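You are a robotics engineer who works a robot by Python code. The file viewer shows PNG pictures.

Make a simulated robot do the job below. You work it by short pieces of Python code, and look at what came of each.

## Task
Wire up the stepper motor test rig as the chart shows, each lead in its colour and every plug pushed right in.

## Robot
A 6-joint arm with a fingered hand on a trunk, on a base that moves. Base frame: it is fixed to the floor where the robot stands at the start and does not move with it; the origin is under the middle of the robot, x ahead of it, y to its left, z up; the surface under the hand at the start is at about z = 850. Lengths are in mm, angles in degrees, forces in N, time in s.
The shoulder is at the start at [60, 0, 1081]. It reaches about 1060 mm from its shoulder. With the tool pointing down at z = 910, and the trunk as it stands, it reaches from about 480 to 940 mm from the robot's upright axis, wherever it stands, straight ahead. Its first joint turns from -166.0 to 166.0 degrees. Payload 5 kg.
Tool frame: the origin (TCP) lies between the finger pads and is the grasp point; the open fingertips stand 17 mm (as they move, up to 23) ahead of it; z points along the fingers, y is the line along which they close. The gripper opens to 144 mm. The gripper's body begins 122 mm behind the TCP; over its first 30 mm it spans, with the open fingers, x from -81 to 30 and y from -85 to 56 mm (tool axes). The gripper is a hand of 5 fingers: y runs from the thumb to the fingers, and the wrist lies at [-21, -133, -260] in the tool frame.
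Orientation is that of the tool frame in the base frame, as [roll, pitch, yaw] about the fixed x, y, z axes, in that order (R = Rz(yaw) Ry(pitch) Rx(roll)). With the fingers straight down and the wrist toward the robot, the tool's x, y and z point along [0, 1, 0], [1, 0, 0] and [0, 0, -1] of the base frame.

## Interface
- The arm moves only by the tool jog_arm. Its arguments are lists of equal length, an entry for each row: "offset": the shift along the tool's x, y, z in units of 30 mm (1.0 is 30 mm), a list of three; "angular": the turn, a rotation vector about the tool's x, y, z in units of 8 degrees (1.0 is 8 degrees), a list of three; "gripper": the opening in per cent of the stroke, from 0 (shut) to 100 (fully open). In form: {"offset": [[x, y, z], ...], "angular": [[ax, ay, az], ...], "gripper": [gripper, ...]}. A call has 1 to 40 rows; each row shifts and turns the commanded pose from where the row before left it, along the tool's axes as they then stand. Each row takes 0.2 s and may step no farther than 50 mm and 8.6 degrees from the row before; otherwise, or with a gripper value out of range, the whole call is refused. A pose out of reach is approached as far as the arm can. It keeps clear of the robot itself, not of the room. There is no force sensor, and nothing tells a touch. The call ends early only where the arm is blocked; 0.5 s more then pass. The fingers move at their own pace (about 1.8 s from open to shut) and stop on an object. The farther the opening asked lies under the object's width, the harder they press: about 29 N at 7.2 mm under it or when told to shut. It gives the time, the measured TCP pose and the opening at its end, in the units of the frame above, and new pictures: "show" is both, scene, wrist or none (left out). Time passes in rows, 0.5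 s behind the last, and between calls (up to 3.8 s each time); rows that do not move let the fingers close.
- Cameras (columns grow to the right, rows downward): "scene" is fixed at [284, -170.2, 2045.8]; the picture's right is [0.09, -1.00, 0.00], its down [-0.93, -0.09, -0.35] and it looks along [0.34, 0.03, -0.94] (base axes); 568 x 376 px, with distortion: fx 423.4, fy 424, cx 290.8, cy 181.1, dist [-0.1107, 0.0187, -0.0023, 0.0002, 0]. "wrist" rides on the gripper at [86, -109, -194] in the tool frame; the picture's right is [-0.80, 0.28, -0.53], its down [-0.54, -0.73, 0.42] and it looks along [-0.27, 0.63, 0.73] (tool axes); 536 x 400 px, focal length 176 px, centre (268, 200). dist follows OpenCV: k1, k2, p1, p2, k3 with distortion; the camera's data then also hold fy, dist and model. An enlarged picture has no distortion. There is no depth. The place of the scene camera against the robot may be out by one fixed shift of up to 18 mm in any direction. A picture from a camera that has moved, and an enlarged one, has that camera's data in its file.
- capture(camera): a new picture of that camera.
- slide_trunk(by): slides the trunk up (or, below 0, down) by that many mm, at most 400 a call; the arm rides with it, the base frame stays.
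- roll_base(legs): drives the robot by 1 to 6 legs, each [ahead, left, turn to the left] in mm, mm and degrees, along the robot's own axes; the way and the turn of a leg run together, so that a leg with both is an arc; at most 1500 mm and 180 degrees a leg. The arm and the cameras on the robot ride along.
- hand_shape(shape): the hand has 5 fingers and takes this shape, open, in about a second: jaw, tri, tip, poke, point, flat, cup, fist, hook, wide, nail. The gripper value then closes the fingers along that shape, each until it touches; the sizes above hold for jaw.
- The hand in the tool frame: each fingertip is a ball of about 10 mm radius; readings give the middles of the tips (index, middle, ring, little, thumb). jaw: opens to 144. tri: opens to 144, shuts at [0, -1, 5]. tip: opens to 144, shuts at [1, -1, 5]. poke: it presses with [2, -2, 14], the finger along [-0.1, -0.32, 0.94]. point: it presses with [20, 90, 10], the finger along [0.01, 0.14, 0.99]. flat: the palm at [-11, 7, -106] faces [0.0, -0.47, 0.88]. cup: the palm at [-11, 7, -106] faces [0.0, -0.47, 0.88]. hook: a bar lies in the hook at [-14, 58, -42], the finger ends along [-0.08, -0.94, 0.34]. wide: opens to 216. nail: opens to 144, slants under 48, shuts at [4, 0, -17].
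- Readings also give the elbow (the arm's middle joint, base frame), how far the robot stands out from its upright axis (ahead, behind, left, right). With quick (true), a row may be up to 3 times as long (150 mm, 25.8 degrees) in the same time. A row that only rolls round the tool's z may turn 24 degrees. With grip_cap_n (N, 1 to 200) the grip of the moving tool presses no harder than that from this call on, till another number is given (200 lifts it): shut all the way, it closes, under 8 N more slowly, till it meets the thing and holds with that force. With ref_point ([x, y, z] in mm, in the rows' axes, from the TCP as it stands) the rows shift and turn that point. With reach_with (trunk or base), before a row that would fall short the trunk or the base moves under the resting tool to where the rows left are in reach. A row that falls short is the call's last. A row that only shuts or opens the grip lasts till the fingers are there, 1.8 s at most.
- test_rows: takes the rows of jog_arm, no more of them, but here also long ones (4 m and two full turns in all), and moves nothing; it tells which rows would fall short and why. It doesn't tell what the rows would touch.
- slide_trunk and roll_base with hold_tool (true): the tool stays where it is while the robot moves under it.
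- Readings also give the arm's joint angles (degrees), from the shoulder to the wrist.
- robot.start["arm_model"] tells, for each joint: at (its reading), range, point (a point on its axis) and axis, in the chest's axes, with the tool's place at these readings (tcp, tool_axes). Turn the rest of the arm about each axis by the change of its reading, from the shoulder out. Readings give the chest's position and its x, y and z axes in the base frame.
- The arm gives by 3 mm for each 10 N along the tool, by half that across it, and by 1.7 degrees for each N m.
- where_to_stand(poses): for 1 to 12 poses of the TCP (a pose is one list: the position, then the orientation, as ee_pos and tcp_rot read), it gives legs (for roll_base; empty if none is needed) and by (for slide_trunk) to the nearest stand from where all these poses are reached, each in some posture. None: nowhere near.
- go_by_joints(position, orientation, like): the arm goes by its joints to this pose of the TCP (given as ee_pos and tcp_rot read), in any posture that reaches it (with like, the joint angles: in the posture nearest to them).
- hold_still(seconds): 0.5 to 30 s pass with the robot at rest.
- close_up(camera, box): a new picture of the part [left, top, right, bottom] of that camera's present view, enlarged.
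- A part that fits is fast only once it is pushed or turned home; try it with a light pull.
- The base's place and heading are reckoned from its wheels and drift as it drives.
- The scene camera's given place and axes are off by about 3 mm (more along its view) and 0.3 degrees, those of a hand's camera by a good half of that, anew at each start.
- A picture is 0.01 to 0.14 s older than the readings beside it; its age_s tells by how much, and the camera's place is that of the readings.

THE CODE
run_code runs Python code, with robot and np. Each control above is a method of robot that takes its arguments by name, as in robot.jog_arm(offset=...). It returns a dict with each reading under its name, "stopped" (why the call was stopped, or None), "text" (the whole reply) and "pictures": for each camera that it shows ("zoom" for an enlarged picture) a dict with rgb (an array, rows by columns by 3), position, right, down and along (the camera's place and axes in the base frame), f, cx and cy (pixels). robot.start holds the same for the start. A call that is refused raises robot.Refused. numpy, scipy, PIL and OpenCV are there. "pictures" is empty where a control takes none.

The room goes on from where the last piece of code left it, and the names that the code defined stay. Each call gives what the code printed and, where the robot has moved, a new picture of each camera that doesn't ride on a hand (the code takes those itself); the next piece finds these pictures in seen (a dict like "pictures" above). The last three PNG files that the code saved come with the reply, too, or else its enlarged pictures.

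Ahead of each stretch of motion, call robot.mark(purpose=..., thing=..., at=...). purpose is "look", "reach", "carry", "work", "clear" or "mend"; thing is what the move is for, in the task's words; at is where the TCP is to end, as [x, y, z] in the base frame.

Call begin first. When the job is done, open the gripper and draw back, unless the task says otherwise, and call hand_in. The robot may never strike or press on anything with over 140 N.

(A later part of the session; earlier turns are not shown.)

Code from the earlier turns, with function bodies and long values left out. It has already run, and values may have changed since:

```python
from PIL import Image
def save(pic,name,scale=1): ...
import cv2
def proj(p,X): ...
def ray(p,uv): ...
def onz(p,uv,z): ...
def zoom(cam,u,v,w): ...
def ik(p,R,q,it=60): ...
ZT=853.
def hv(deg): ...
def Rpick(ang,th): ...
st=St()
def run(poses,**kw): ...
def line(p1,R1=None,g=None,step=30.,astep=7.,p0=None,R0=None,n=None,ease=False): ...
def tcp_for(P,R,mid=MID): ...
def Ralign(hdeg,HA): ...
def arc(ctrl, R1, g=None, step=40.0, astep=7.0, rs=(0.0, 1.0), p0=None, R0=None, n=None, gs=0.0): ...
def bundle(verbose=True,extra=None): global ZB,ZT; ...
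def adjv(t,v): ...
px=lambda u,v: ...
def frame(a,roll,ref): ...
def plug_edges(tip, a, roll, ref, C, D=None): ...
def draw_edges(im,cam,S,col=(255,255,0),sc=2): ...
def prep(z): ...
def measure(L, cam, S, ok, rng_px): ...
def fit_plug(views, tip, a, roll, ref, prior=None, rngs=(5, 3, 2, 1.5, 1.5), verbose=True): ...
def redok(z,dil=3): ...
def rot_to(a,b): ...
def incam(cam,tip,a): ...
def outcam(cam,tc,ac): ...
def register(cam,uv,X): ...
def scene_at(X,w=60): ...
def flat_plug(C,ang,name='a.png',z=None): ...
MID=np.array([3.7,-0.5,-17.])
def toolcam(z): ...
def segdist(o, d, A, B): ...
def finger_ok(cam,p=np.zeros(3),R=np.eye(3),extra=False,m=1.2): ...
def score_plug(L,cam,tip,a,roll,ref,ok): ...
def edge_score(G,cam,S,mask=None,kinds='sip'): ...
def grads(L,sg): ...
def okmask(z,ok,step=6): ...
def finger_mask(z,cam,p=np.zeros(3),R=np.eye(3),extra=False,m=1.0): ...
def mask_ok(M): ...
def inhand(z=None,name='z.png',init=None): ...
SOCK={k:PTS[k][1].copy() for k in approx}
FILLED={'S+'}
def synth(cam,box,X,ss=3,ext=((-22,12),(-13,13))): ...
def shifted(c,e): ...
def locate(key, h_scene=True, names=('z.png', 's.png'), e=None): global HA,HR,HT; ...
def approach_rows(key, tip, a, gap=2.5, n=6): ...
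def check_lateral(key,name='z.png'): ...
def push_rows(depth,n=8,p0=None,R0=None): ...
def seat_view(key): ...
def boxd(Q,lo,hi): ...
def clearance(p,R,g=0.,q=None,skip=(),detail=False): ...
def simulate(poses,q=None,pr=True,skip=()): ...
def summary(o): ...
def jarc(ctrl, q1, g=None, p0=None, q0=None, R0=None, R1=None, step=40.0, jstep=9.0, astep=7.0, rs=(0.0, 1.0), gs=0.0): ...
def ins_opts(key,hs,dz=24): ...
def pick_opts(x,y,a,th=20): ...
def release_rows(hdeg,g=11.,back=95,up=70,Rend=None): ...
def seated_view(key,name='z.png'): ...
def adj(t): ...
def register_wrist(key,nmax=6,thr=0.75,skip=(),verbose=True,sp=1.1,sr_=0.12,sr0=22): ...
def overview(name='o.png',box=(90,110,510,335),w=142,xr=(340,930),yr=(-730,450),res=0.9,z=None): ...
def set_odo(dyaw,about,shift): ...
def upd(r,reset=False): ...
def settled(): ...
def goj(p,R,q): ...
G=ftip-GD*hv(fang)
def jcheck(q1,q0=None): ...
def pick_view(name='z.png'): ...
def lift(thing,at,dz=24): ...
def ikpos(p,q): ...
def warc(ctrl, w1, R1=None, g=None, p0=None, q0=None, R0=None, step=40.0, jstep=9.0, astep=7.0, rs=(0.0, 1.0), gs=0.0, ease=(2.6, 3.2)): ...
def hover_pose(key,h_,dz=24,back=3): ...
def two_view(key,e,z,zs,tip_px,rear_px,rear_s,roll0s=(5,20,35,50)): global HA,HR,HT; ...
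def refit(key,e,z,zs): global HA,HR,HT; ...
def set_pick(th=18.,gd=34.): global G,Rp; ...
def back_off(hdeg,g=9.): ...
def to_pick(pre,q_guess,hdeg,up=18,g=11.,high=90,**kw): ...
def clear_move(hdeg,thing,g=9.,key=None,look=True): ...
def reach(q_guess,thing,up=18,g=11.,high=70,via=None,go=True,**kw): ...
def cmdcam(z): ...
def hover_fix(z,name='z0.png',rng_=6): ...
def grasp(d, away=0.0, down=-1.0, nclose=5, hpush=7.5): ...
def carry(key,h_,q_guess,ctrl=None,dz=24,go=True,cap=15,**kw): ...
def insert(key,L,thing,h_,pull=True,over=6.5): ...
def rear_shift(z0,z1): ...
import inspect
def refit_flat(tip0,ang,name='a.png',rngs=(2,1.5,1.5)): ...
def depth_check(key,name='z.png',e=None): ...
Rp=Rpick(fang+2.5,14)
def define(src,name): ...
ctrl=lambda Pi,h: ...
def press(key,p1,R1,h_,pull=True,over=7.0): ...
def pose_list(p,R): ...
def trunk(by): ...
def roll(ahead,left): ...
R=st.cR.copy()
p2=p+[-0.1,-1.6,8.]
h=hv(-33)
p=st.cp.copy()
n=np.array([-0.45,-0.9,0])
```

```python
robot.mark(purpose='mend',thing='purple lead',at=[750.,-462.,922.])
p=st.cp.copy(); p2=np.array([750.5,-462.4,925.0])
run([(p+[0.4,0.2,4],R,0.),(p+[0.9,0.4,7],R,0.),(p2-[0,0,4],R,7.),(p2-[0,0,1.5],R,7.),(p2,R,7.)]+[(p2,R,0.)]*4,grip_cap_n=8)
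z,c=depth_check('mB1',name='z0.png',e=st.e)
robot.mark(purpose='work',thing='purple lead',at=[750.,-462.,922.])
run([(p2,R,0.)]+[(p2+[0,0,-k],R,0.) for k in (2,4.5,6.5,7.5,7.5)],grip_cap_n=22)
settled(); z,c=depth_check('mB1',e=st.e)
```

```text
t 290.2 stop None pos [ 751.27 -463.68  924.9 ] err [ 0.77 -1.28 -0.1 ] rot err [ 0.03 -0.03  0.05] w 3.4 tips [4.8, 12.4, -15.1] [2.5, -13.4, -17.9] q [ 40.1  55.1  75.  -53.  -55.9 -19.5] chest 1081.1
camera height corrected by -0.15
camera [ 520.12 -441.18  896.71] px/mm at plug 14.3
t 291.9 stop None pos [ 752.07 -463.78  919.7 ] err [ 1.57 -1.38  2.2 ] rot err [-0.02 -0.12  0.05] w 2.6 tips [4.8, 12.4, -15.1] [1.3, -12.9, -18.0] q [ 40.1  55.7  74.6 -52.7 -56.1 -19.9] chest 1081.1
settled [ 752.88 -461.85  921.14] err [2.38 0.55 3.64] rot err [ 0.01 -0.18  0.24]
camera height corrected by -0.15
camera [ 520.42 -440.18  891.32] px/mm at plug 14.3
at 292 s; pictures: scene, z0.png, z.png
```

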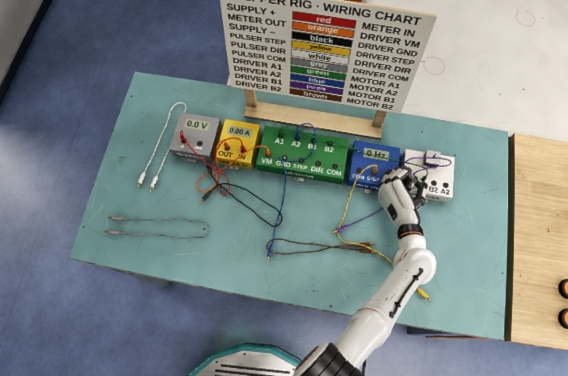

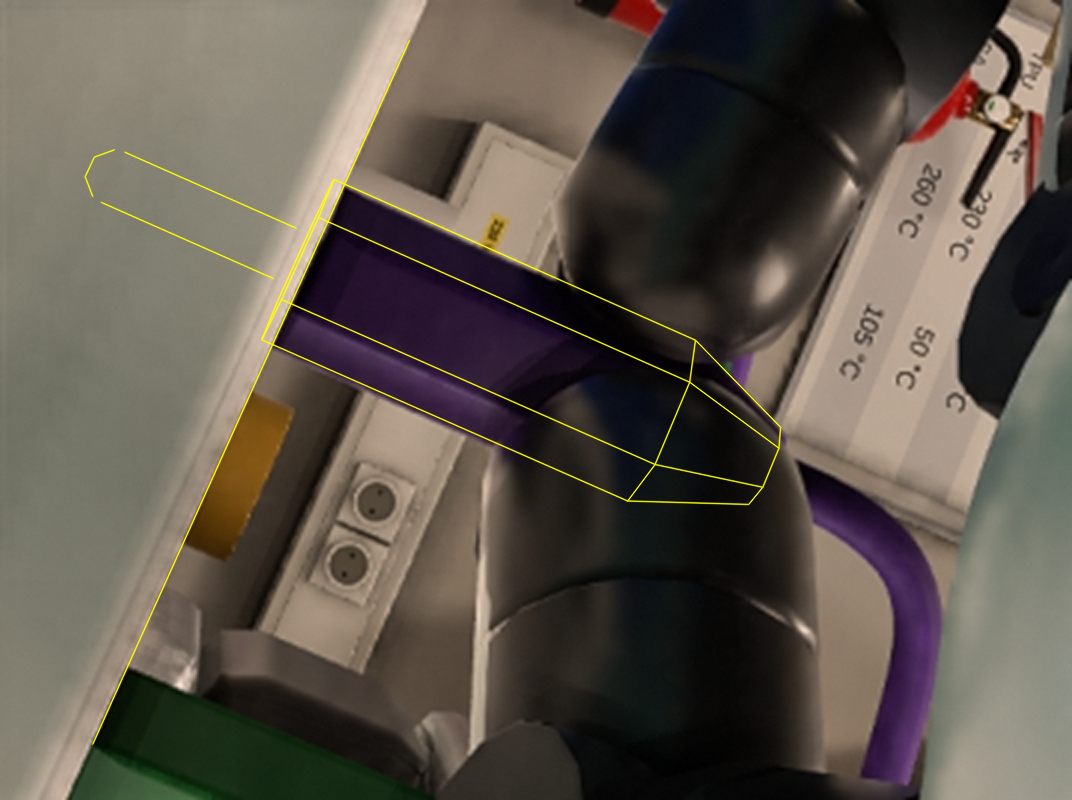

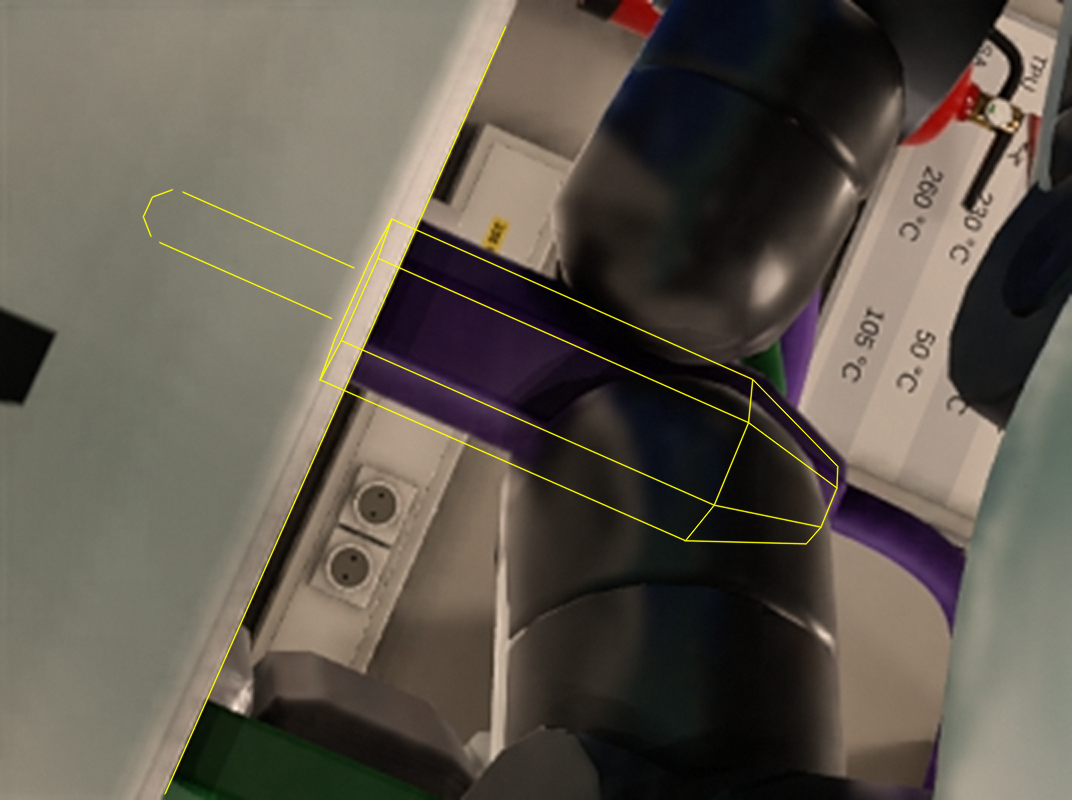

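```python
robot.mark(purpose='work',thing='purple lead',at=[750.,-462.,932.])
p=st.cp.copy(); p2=np.array([750.3,-462.6,932.5])
run([(p+[0,0,3],R,7.),(p+[0,0,8],R,7.),(p2-[0,0,2],R,7.),(p2,R,7.)]+[(p2,R,0.)]*4,grip_cap_n=8)
z,c=depth_check('mB1',name='z0.png',e=st.e)
```

```text
t 294.7 stop None pos [ 752.27 -464.08  933.  ] err [ 1.97 -1.48  0.5 ] rot err [ 0.03 -0.03  0.05] w 3.0 tips [5.4, 10.6, -16.1] [3.3, -12.1, -18.5] q [ 40.1  54.4  74.8 -53.8 -55.6 -18.7] chest 1081.1
camera [ 521.62 -440.78  904.77] px/mm at plug 14.4
at 295 s; pictures: scene, z0.png
```

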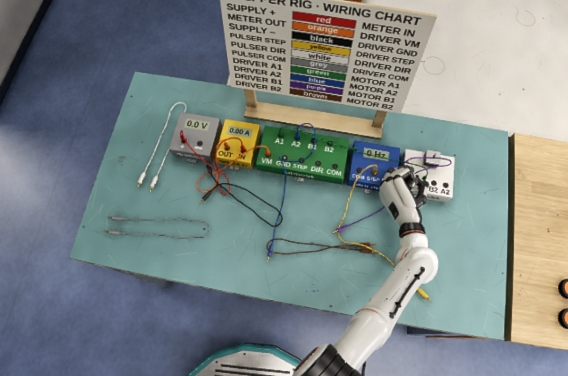

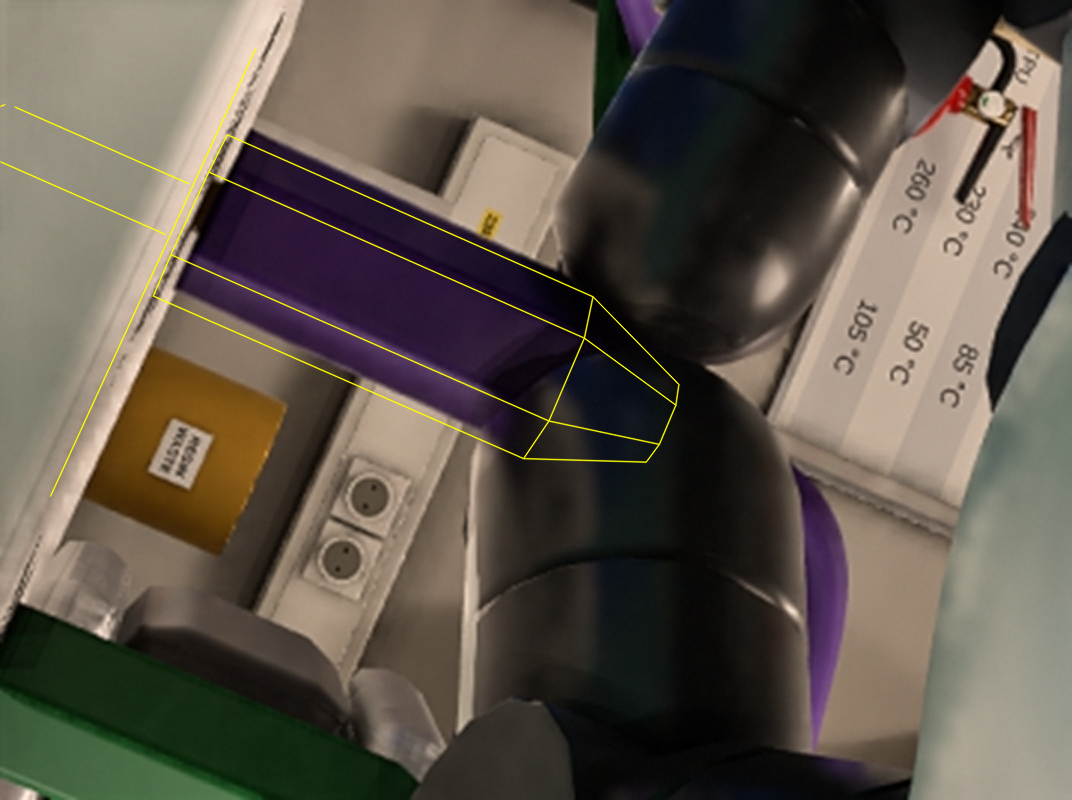

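```python
run([(p2,R,0.)]+[(p2+[0,0,-k],R,0.) for k in (2,4.5,6.5,7.5,7.5)],grip_cap_n=25)
settled(); z,c=depth_check('mB1',name='z1.png',e=st.e)
run(line(p2+[0,0,0.5],n=4),grip_cap_n=4)
save(zoom('wrist',246,232,44),'z.png',2)
```

```text
t 296.4 stop None pos [ 751.56 -462.68  929.6 ] err [ 1.26 -0.08  4.6 ] rot err [ 0.03 -0.38 -0.08] w 0.0 tips [6.3, 11.6, -16.8] [-0.3, -12.3, -18.5] q [ 40.1  54.9  74.8 -53.1 -55.9 -19.2] chest 1081.0
settled [ 753.12 -462.19  930.06] err [2.82 0.41 5.06] rot err [ 0.1  -0.27  0.19]
camera height corrected by -1.0
camera [ 520.72 -440.28  899.08] px/mm at plug 14.4
t 297.7 stop None pos [ 752.66 -462.38  933.1 ] err [2.36 0.22 0.1 ] rot err [0.1  0.04 0.05] w 0.5 tips [4.0, 10.7, -15.8] [2.4, -12.4, -16.5] q [ 40.   54.3  75.  -53.8 -55.5 -18.7] chest 1081.0
at 298 s; pictures: scene, z1.png, z.png
```

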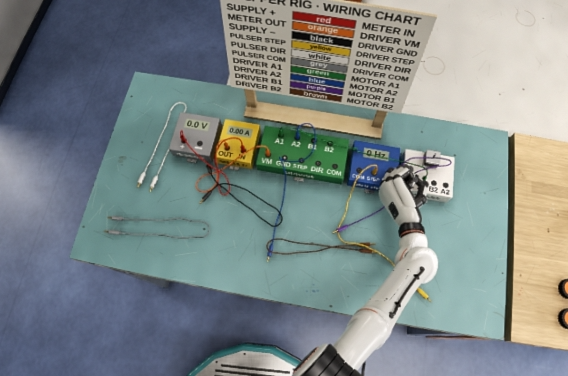

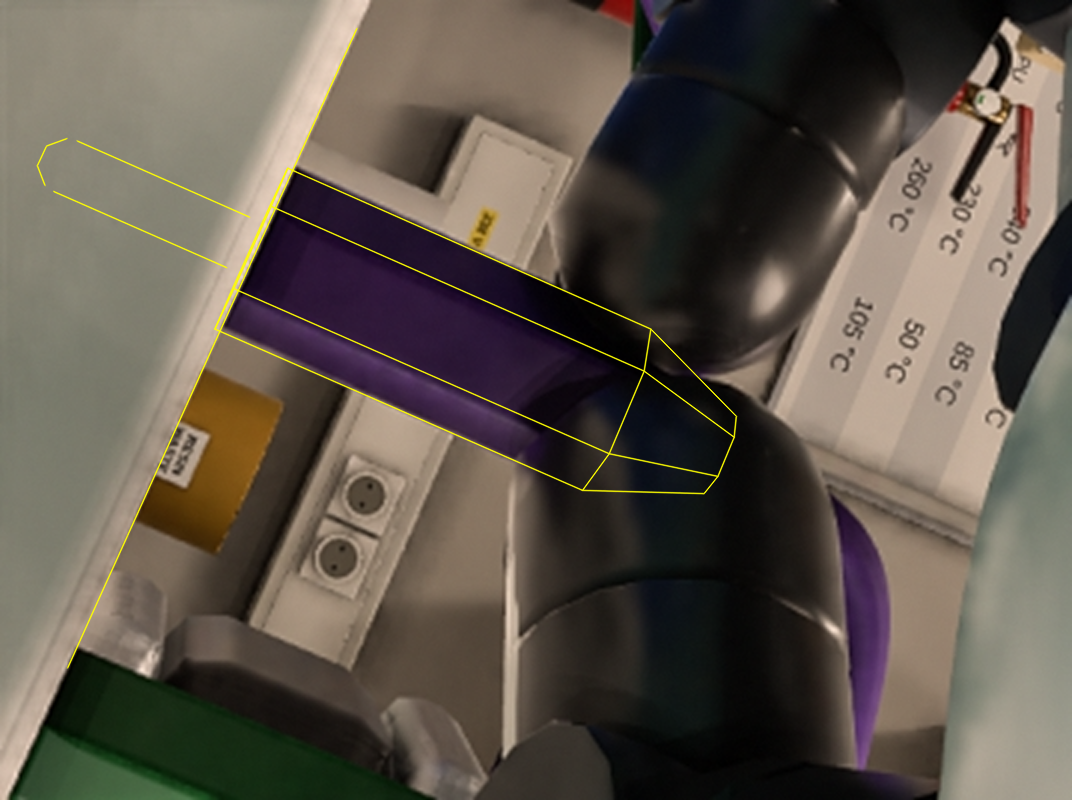

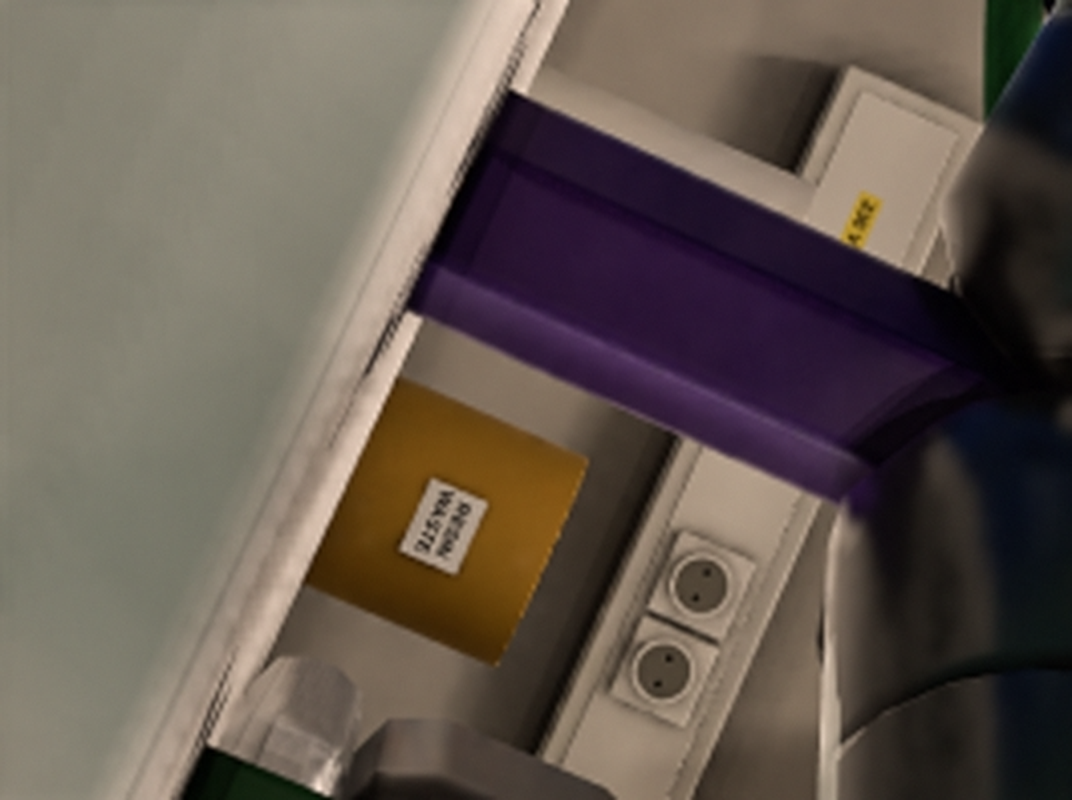

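```python
FILLED.add('mB1')
def gap_sheet(keys=None,name='g.png',mm=34):
    w=robot.capture(camera='wrist')['pictures']['wrist']; c0=adj(w); tl=[]
    for k in keys or sorted(FILLED):
        X=SOCK[k]+[0,0,3]; dep=(X-c0['position'])@c0['along']
        if dep<30: continue
        uv=proj(c0,X)
        if not(8<uv[0]<528 and 8<uv[1]<392): continue
        z=zoom('wrist',*uv,max(24,int(mm*176/dep*1.6))); c=adj(z); o=proj(c,X); up=proj(c,X+[0,0,1])-o; s=np.linalg.norm(up); up/=s; rt=np.array([-up[1],up[0]]); k_=s*mm/340
        M=np.c_[rt*k_,-up*k_,o-rt*k_*170+up*k_*130]; t=cv2.warpAffine(z['rgb'],M,(340,260),flags=cv2.INTER_CUBIC|cv2.WARP_INVERSE_MAP)
        t=np.clip(255*(t/255.)**0.7,0,255).astype(np.uint8); cv2.putText(t,f'{k} {dep:.0f}',(4,16),0,0.55,(255,255,0),1); tl.append(t)
    while len(tl)%4: tl.append(np.zeros((260,340,3),np.uint8))
    Image.fromarray(np.vstack([np.hstack(tl[i:i+4]) for i in range(0,len(tl),4)])).save(name); print('camera z',c0['position'][2])
gap_sheet()
```

```text
camera z 903.993821258064
at 298 s; pictures: g.png
```

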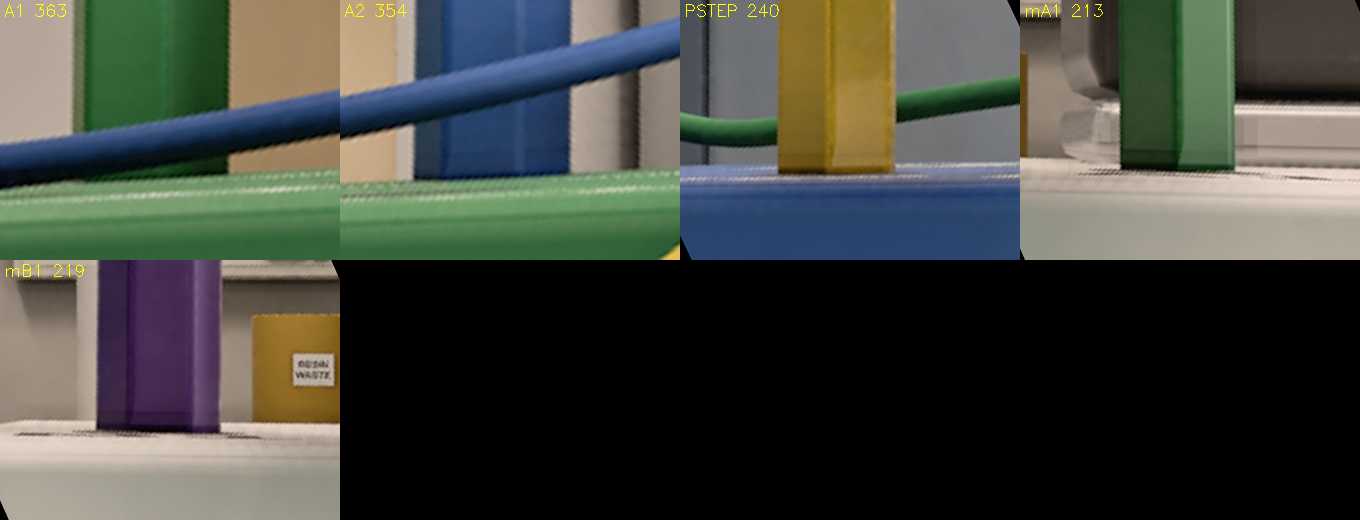

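```python
clear_move(-33,'purple lead',key='mB1',look=False); overview(); overview('o2.png',box=(310,190,400,270),w=45,xr=(500,700),yr=(-400,-180),res=0.22);
```

```text
t 299.6 stop None pos [ 700.56 -430.64  971.1 ] err [ 0.58 -0.72  2.1 ] rot err [0.01 0.1  0.06] w 13.4 tips [3.7, 17.5, -15.2] [2.7, -17.5, -17.8] q [ 40.8  42.3  91.1 -50.3 -58.1 -22.8] chest 1081.1
at 300 s; pictures: scene, o.png, o2.png
```

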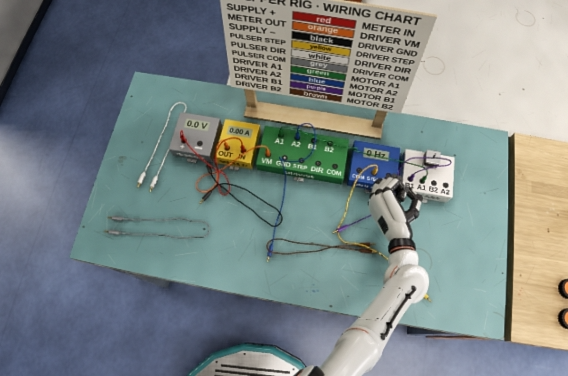

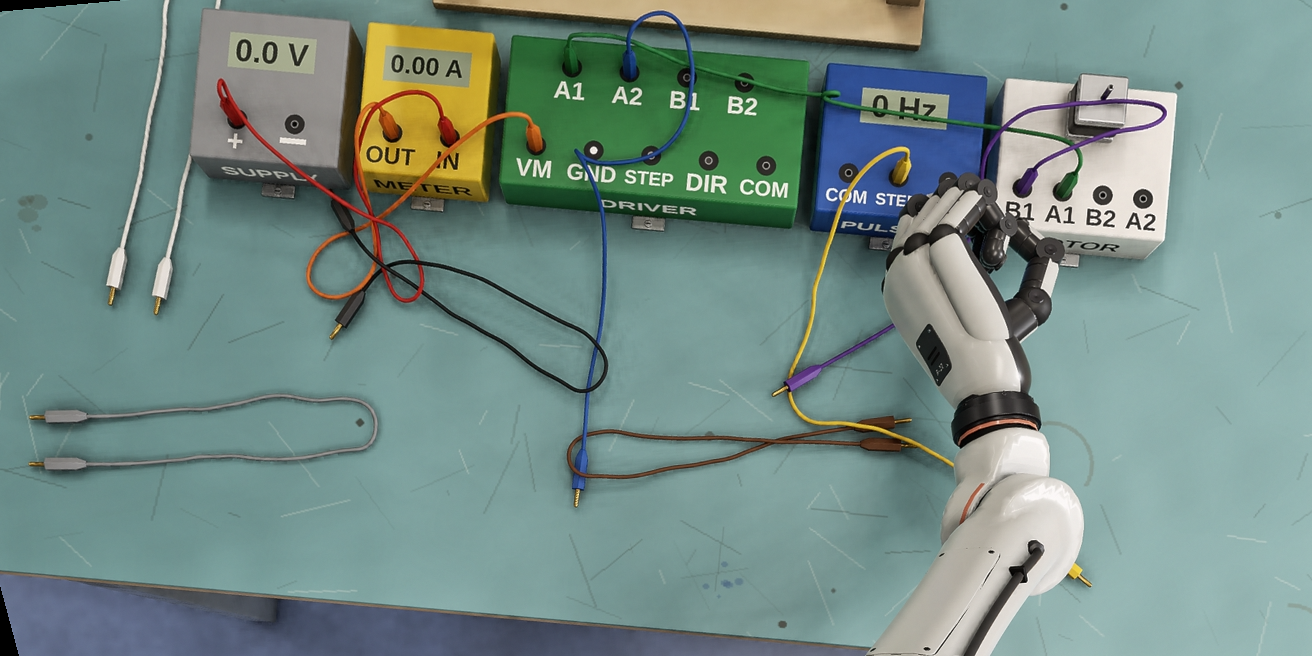

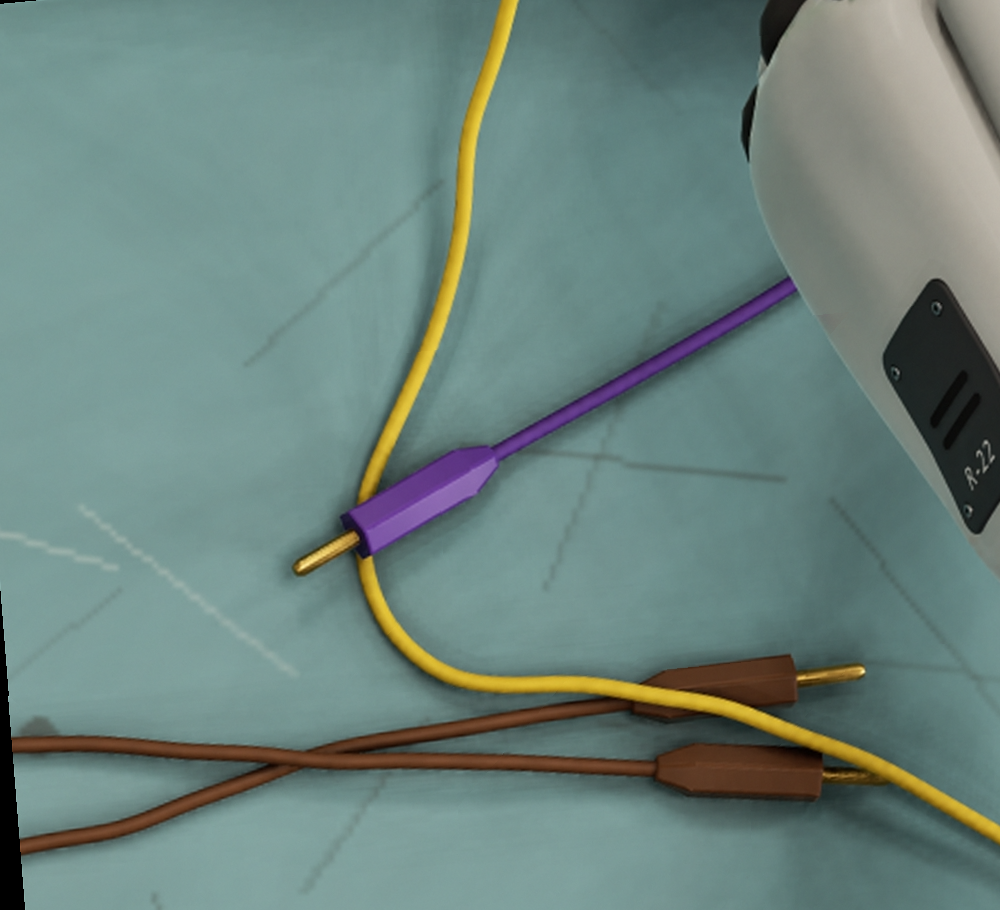

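```python
ftip,fang,froll=refit_flat((573,-245),120); set_pick(th=17,gd=37.5)
pick_opts(G[0],G[1],fang,17); ins_opts('B1',[5,10,15])
Ph=tcp_for(G+[0,0,22],Rp,MID); qg=ik(Ph-st.ch,Rp,[25,30,105,-90,-50,80])[0]; print(qg)
z=reach(qg,'purple lead',up=22,via=[640,-390,1020],high=60)
d=hover_fix(z)
```

```text
tip [ 572.43 -244.07  856.45] ang 121.3 roll 48.7
pick [[36, 54, 66, 22, 79, -105], [36, 54, 66, -113, -79, 120]]
B1 5 [[25, 62, 57, 68, 76, 141], [25, 62, 57, -69, -76, 4]] {'bench': (np.float64(16.1), 24), 'boxes': (np.float64(5.6), 6), 'A2': (np.float64(8.3), 7)}
B1 10 [[26, 67, 49, 61, 83, 143], [26, 66, 49, -71, -83, 11]] {'bench': (np.float64(16.1), 24), 'boxes': (np.float64(5.6), 6), 'A2': (np.float64(12.1), 7)}
B1 15 [[26, 73, 36, -72, -91, 19], [26, 73, 36, 55, 91, 145]] {'bench': (np.float64(16.1), 24), 'boxes': (np.float64(5.6), 6), 'A2': (np.float64(15.9), 7)}
[  36.1    52.44   65.37 -112.94  -80.78  122.17]
{'ok': True, 'n': 20, 'maxstep': np.float64(8.4), 'travel': 147, 'sv': 60, 'clr': [(60, 'PSTEP'), (84, 'PSTEP'), (104, 'PSTEP'), (115, 'boxes'), (116, 'bench'), (109, 'bench'), (100, 'bench'), (87, 'bench'), (69, 'bench'), (34, 'bench')], 'q': array([  36.,   52.,   65., -113.,  -81.,  122.])}
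t 304.1 stop None pos [ 589.78 -277.29  867.6 ] err [-1.8  -2.66  0.78] rot err [-0.09 -0.05  0.2 ] w 15.5 tips [3.9, 17.5, -14.8] [3.7, -19.2, -18.1] q [  36.4   52.3   65.1 -112.9  -81.1  122.2] chest 1081.1
plug seen off by [1.06 2.53 0.  ]
at 304 s; pictures: scene, a.png, z.png, z0.png
```

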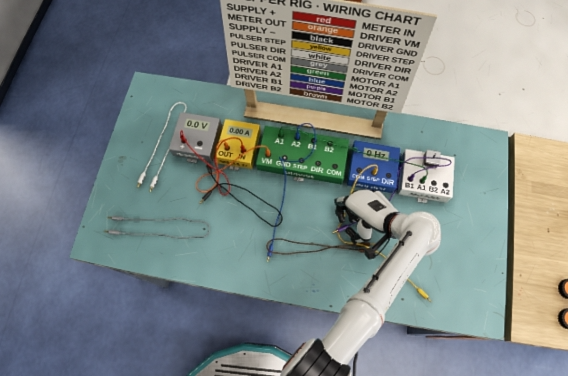

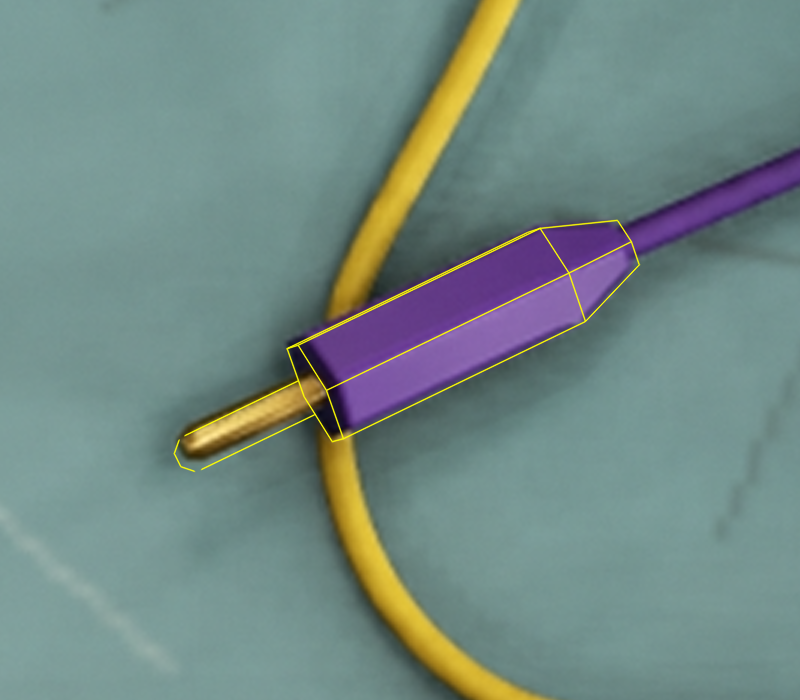

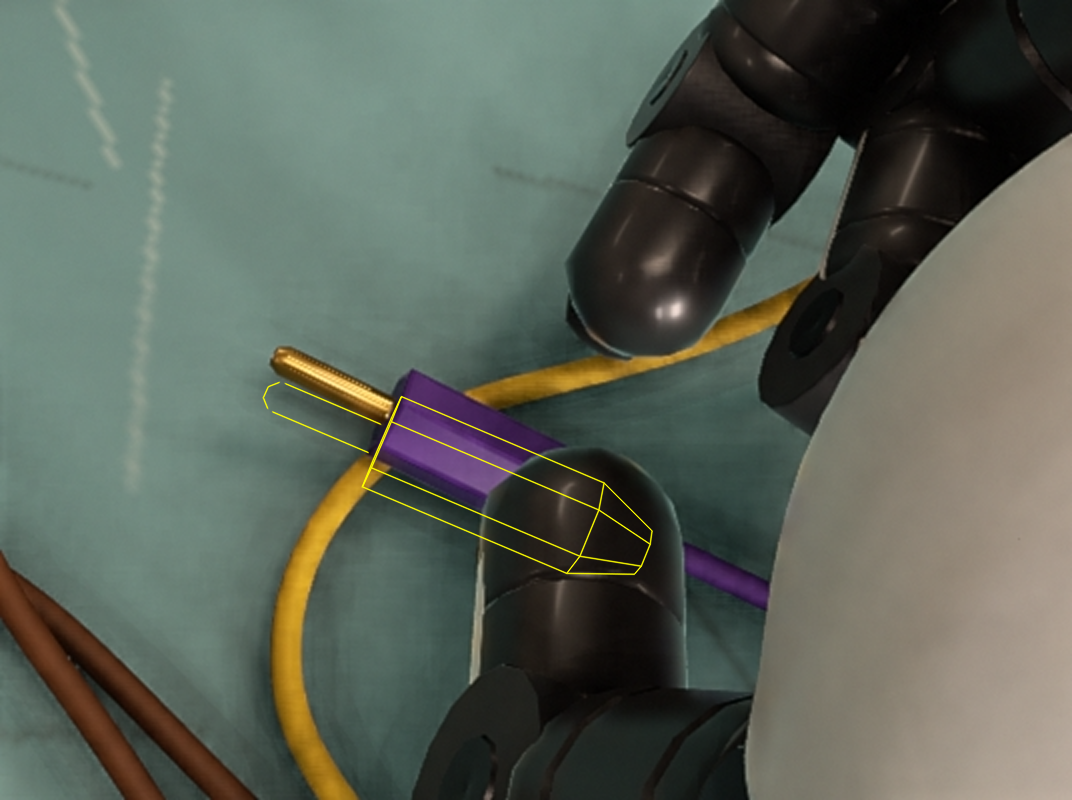

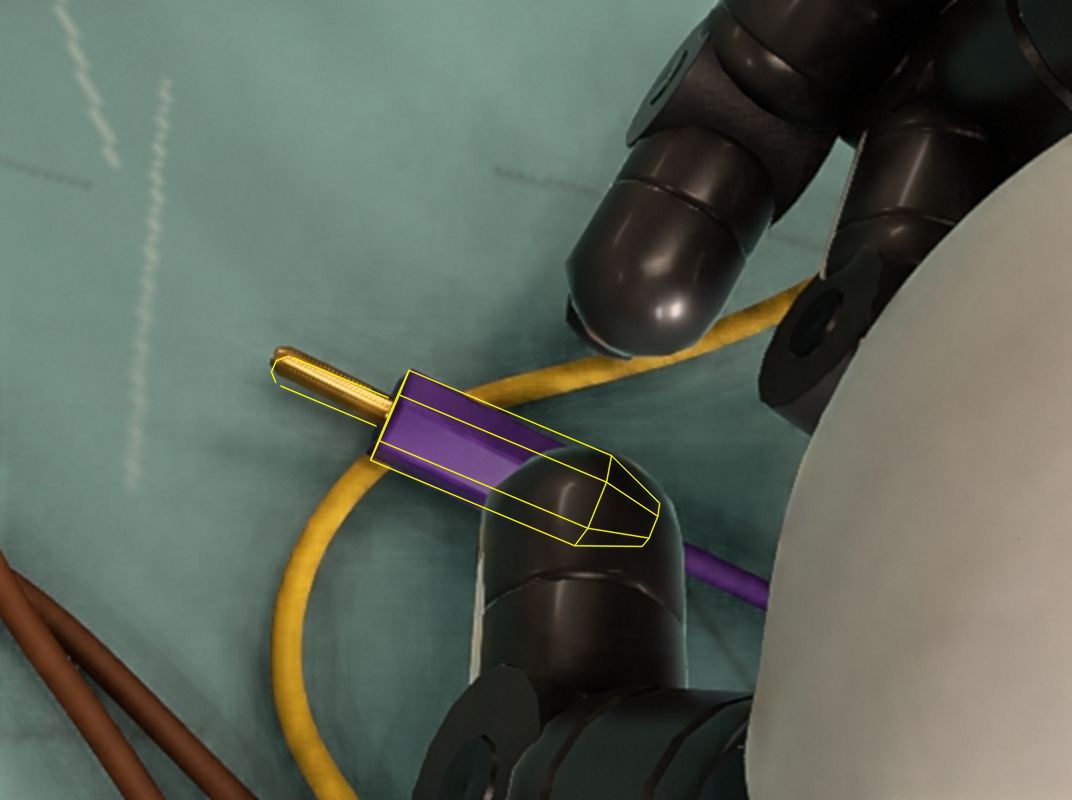

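```python
grasp(np.array([0.5,1.5,0]),down=4.0)
```

```text
t 307.1 stop None pos [ 593.57 -274.68  847.7 ] err [ 1.49 -1.55 -1.12] rot err [-0.17 -0.1   0.2 ] w 2.1 tips [3.9, 11.2, -15.0] [2.6, -14.3, -16.9] q [  36.2   53.9   65.2 -113.   -79.3  120.5] chest 1081.1
at 307 s; pictures: scene, z1.png
```

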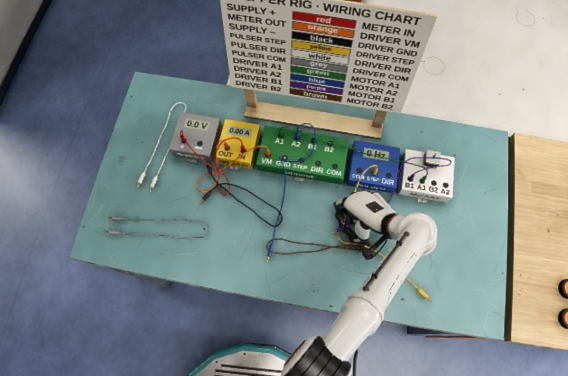

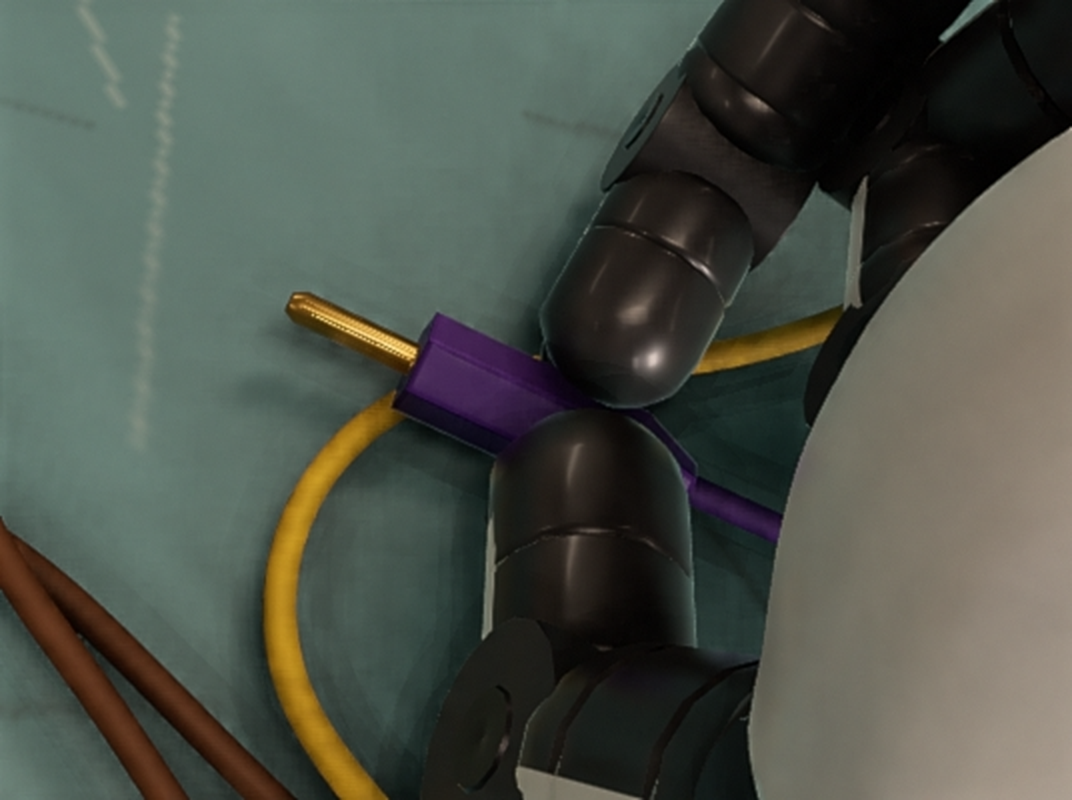

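```python
Pi,Ri=hover_pose('B1',10); robot.mark(purpose='carry',thing='purple lead',at=Pi.tolist()); run(line(st.cp+[0,0,20],n=3),grip_cap_n=8); HT,HA,HR=inhand(); save(zoom('wrist',262,232,100),'z1.png',2)
```

```text
t 308.2 stop None pos [ 593.77 -273.68  867.9 ] err [ 1.69 -0.55 -0.92] rot err [-0.17 -0.1   0.2 ] w 1.8 tips [3.9, 11.2, -15.0] [2.6, -14.3, -16.9] q [  36.2   52.4   64.8 -113.   -81.   122.5] chest 1081.1
in hand: score 2320 tip [39.41  0.32  1.39] a [0.963, 0.036, 0.266] theta 15.5 roll 24.2 grip at 36.4
at 308 s; pictures: scene, z.png, z1.png
```

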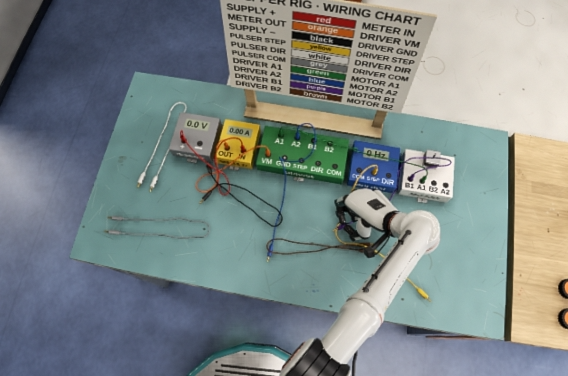

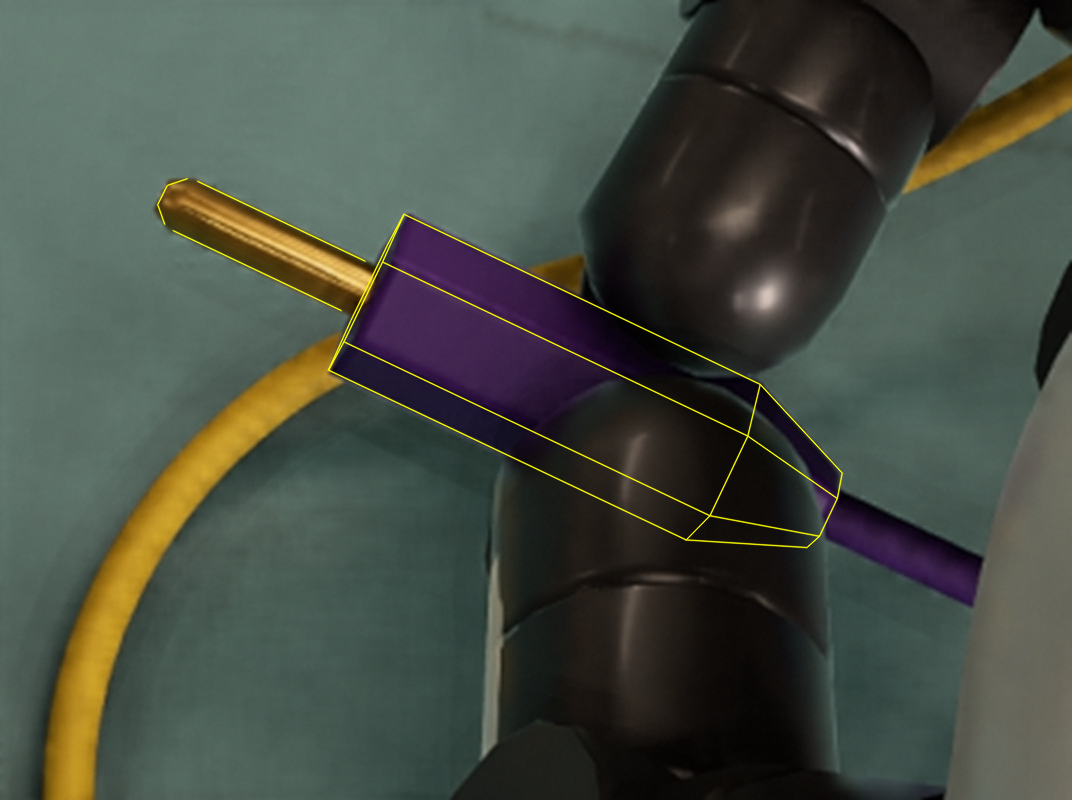

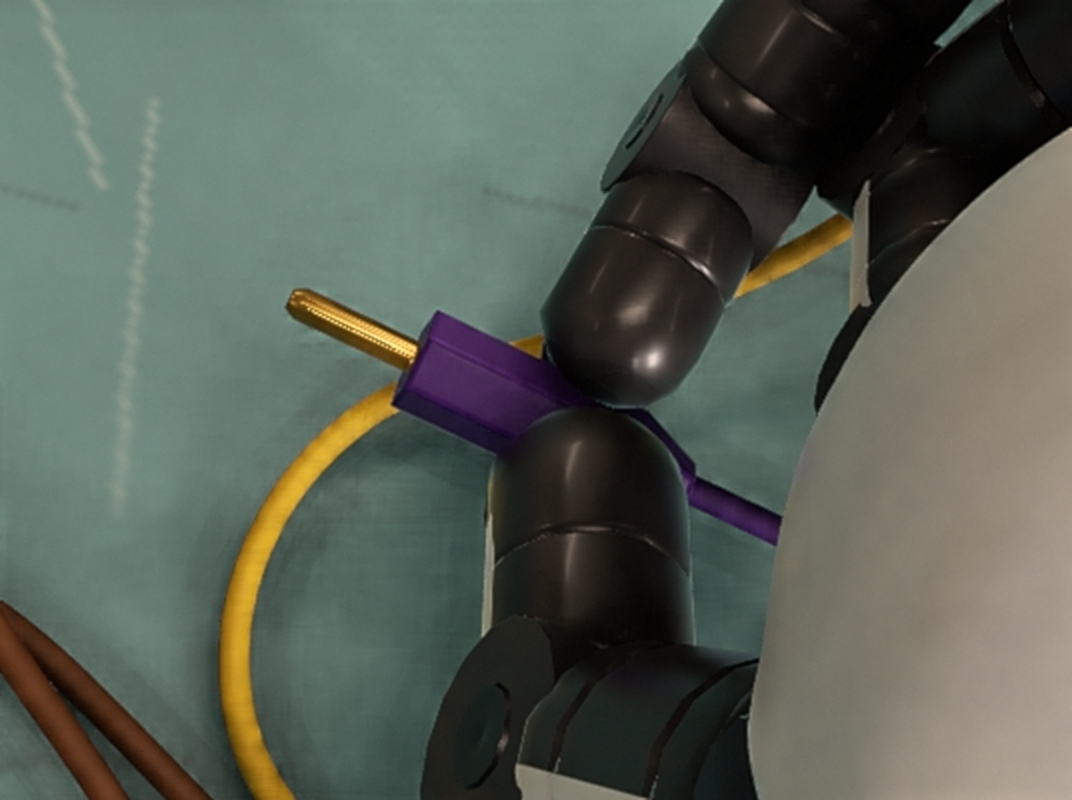

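```python
p=st.cp+[22,-3,-21.0]
robot.mark(purpose='mend',thing='purple lead',at=p.tolist())
run(arc([p+[-4,0,14],p],Rp,n=4)+[(p,Rp,12.),(p+[0,0,1],Rp,12.),(p+[0,0,5],Rp,11.),(p+[0,0,8],Rp,11.)],grip_cap_n=5)
z=zoom('wrist',255,240,130); save(z,'z1.png',2)
```

```text
t 310.8 stop None pos [ 615.49 -279.31  857.1 ] err [ 1.4  -3.18  1.28] rot err [-0.17 -0.1   0.2 ] w 17.0 tips [3.7, 19.3, -15.4] [2.7, -19.6, -19.1] q [  35.4   56.9   58.4 -112.9  -82.1  124.9] chest 1081.1
at 311 s; pictures: scene, z1.png
```

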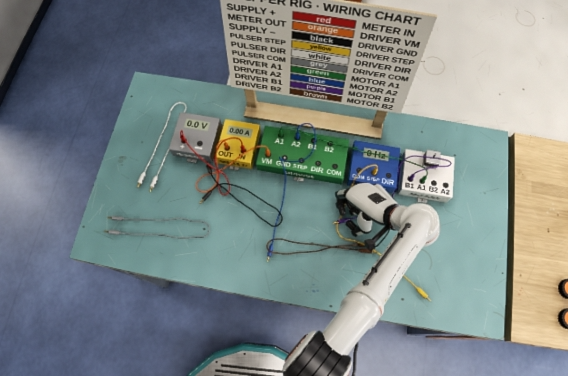

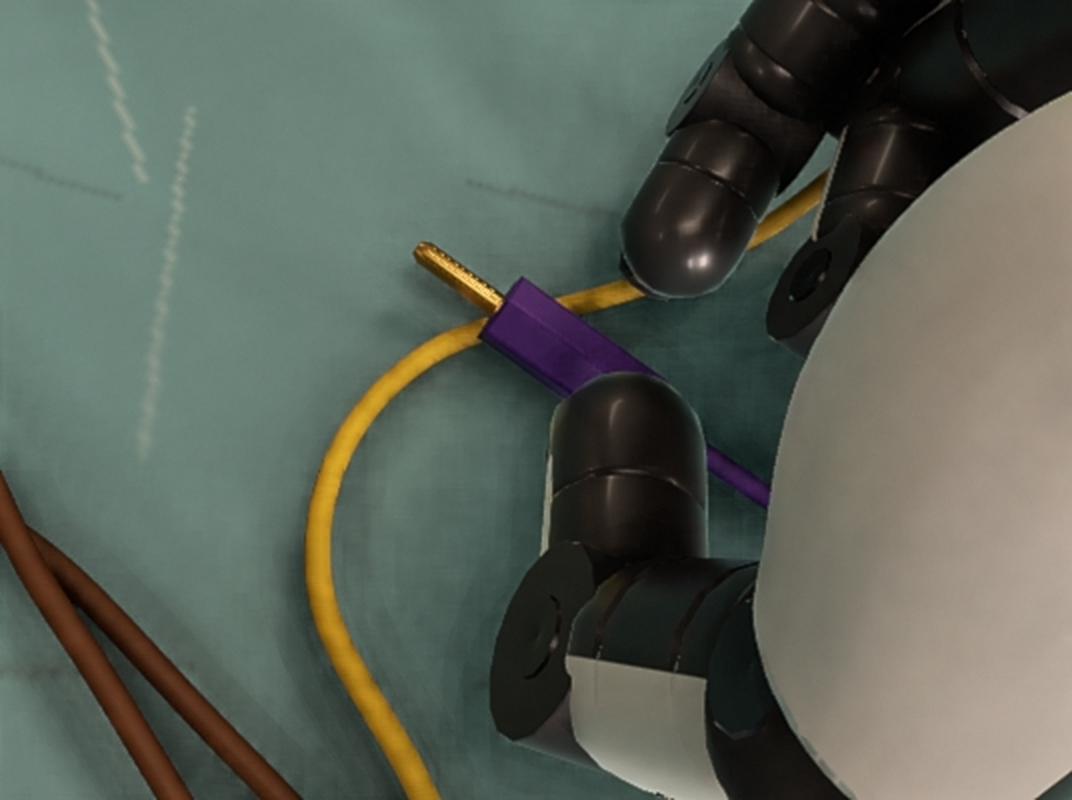

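```python
c=cmdcam(z)
P=lambda u,v,h_: onz(c,np.array([u,v])/2,ZT+h_)
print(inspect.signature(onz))
try:
    tip=P(420,248,10); rear=P(712,458,5.3)
except Exception as ex:
    P=lambda u,v,h_: (lambda r: c['position']+r*(ZT+h_-c['position'][2])/r[2])(ray(c,np.array([u,v])/2))
    tip=P(420,248,10); rear=P(712,458,5.3)
a=tip-rear; print(tip,rear,np.degrees(np.arctan2(a[1],a[0])),np.linalg.norm(a))
Y=np.array([P(u,v,2) for u,v in [(825,185),(755,238),(640,290),(565,307),(470,333),(380,395),(330,475),(317,560),(345,660),(420,790)]]); print(np.round(Y[:,:2],1))
print(st.cp,Rp[:,1])
```

```text
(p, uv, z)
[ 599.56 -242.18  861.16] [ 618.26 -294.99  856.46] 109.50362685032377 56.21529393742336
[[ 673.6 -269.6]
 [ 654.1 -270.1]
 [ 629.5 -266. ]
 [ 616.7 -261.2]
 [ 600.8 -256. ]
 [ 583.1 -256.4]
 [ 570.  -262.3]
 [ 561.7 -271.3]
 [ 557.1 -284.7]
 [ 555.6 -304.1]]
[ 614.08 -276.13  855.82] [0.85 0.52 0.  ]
at 311 s; pictures: none, as the robot has not moved
```

```python
fang=109.5; ftip=np.array([599.6,-242.2,856.5]); G=ftip-38.5*hv(fang); G[2]=ZT+11; Rp=Rpick(98,17)
P0=tcp_for(G,Rp,MID)-Rp[:,1]*1.5
robot.mark(purpose='mend',thing='purple lead',at=P0.tolist())
ps=arc([st.cp+[0,0,6],P0+[0,0,20],P0+[0,0,-0.7]],Rp,11.,n=7,rs=(0.05,0.6)); print(summary(simulate(ps,pr=False)))
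p=ps[-1][0]; run(ps+[(p,Rp,11.)]+[(p,Rp,0.)]*5,grip_cap_n=5); save(zoom('wrist',262,232,100),'z1.png',2)
```

```text
{'ok': True, 'n': 7, 'maxstep': np.float64(5.6), 'travel': 27, 'sv': 55, 'clr': [(13, 'bench'), (14, 'bench'), (10, 'bench'), (-1, 'bench')], 'q': array([  35.,   46.,   80., -113.,  -56.,  122.])}
t 314.1 stop None pos [ 613.58 -277.72  846.4 ] err [ 2.32 -0.5   2.28] rot err [-0.31  0.05  0.21] w 5.3 tips [5.1, 11.1, -15.2] [3.0, -14.3, -17.5] q [  35.5   46.    79.8 -113.5  -55.5  122.8] chest 1081.1
at 314 s; pictures: scene, z1.png
```

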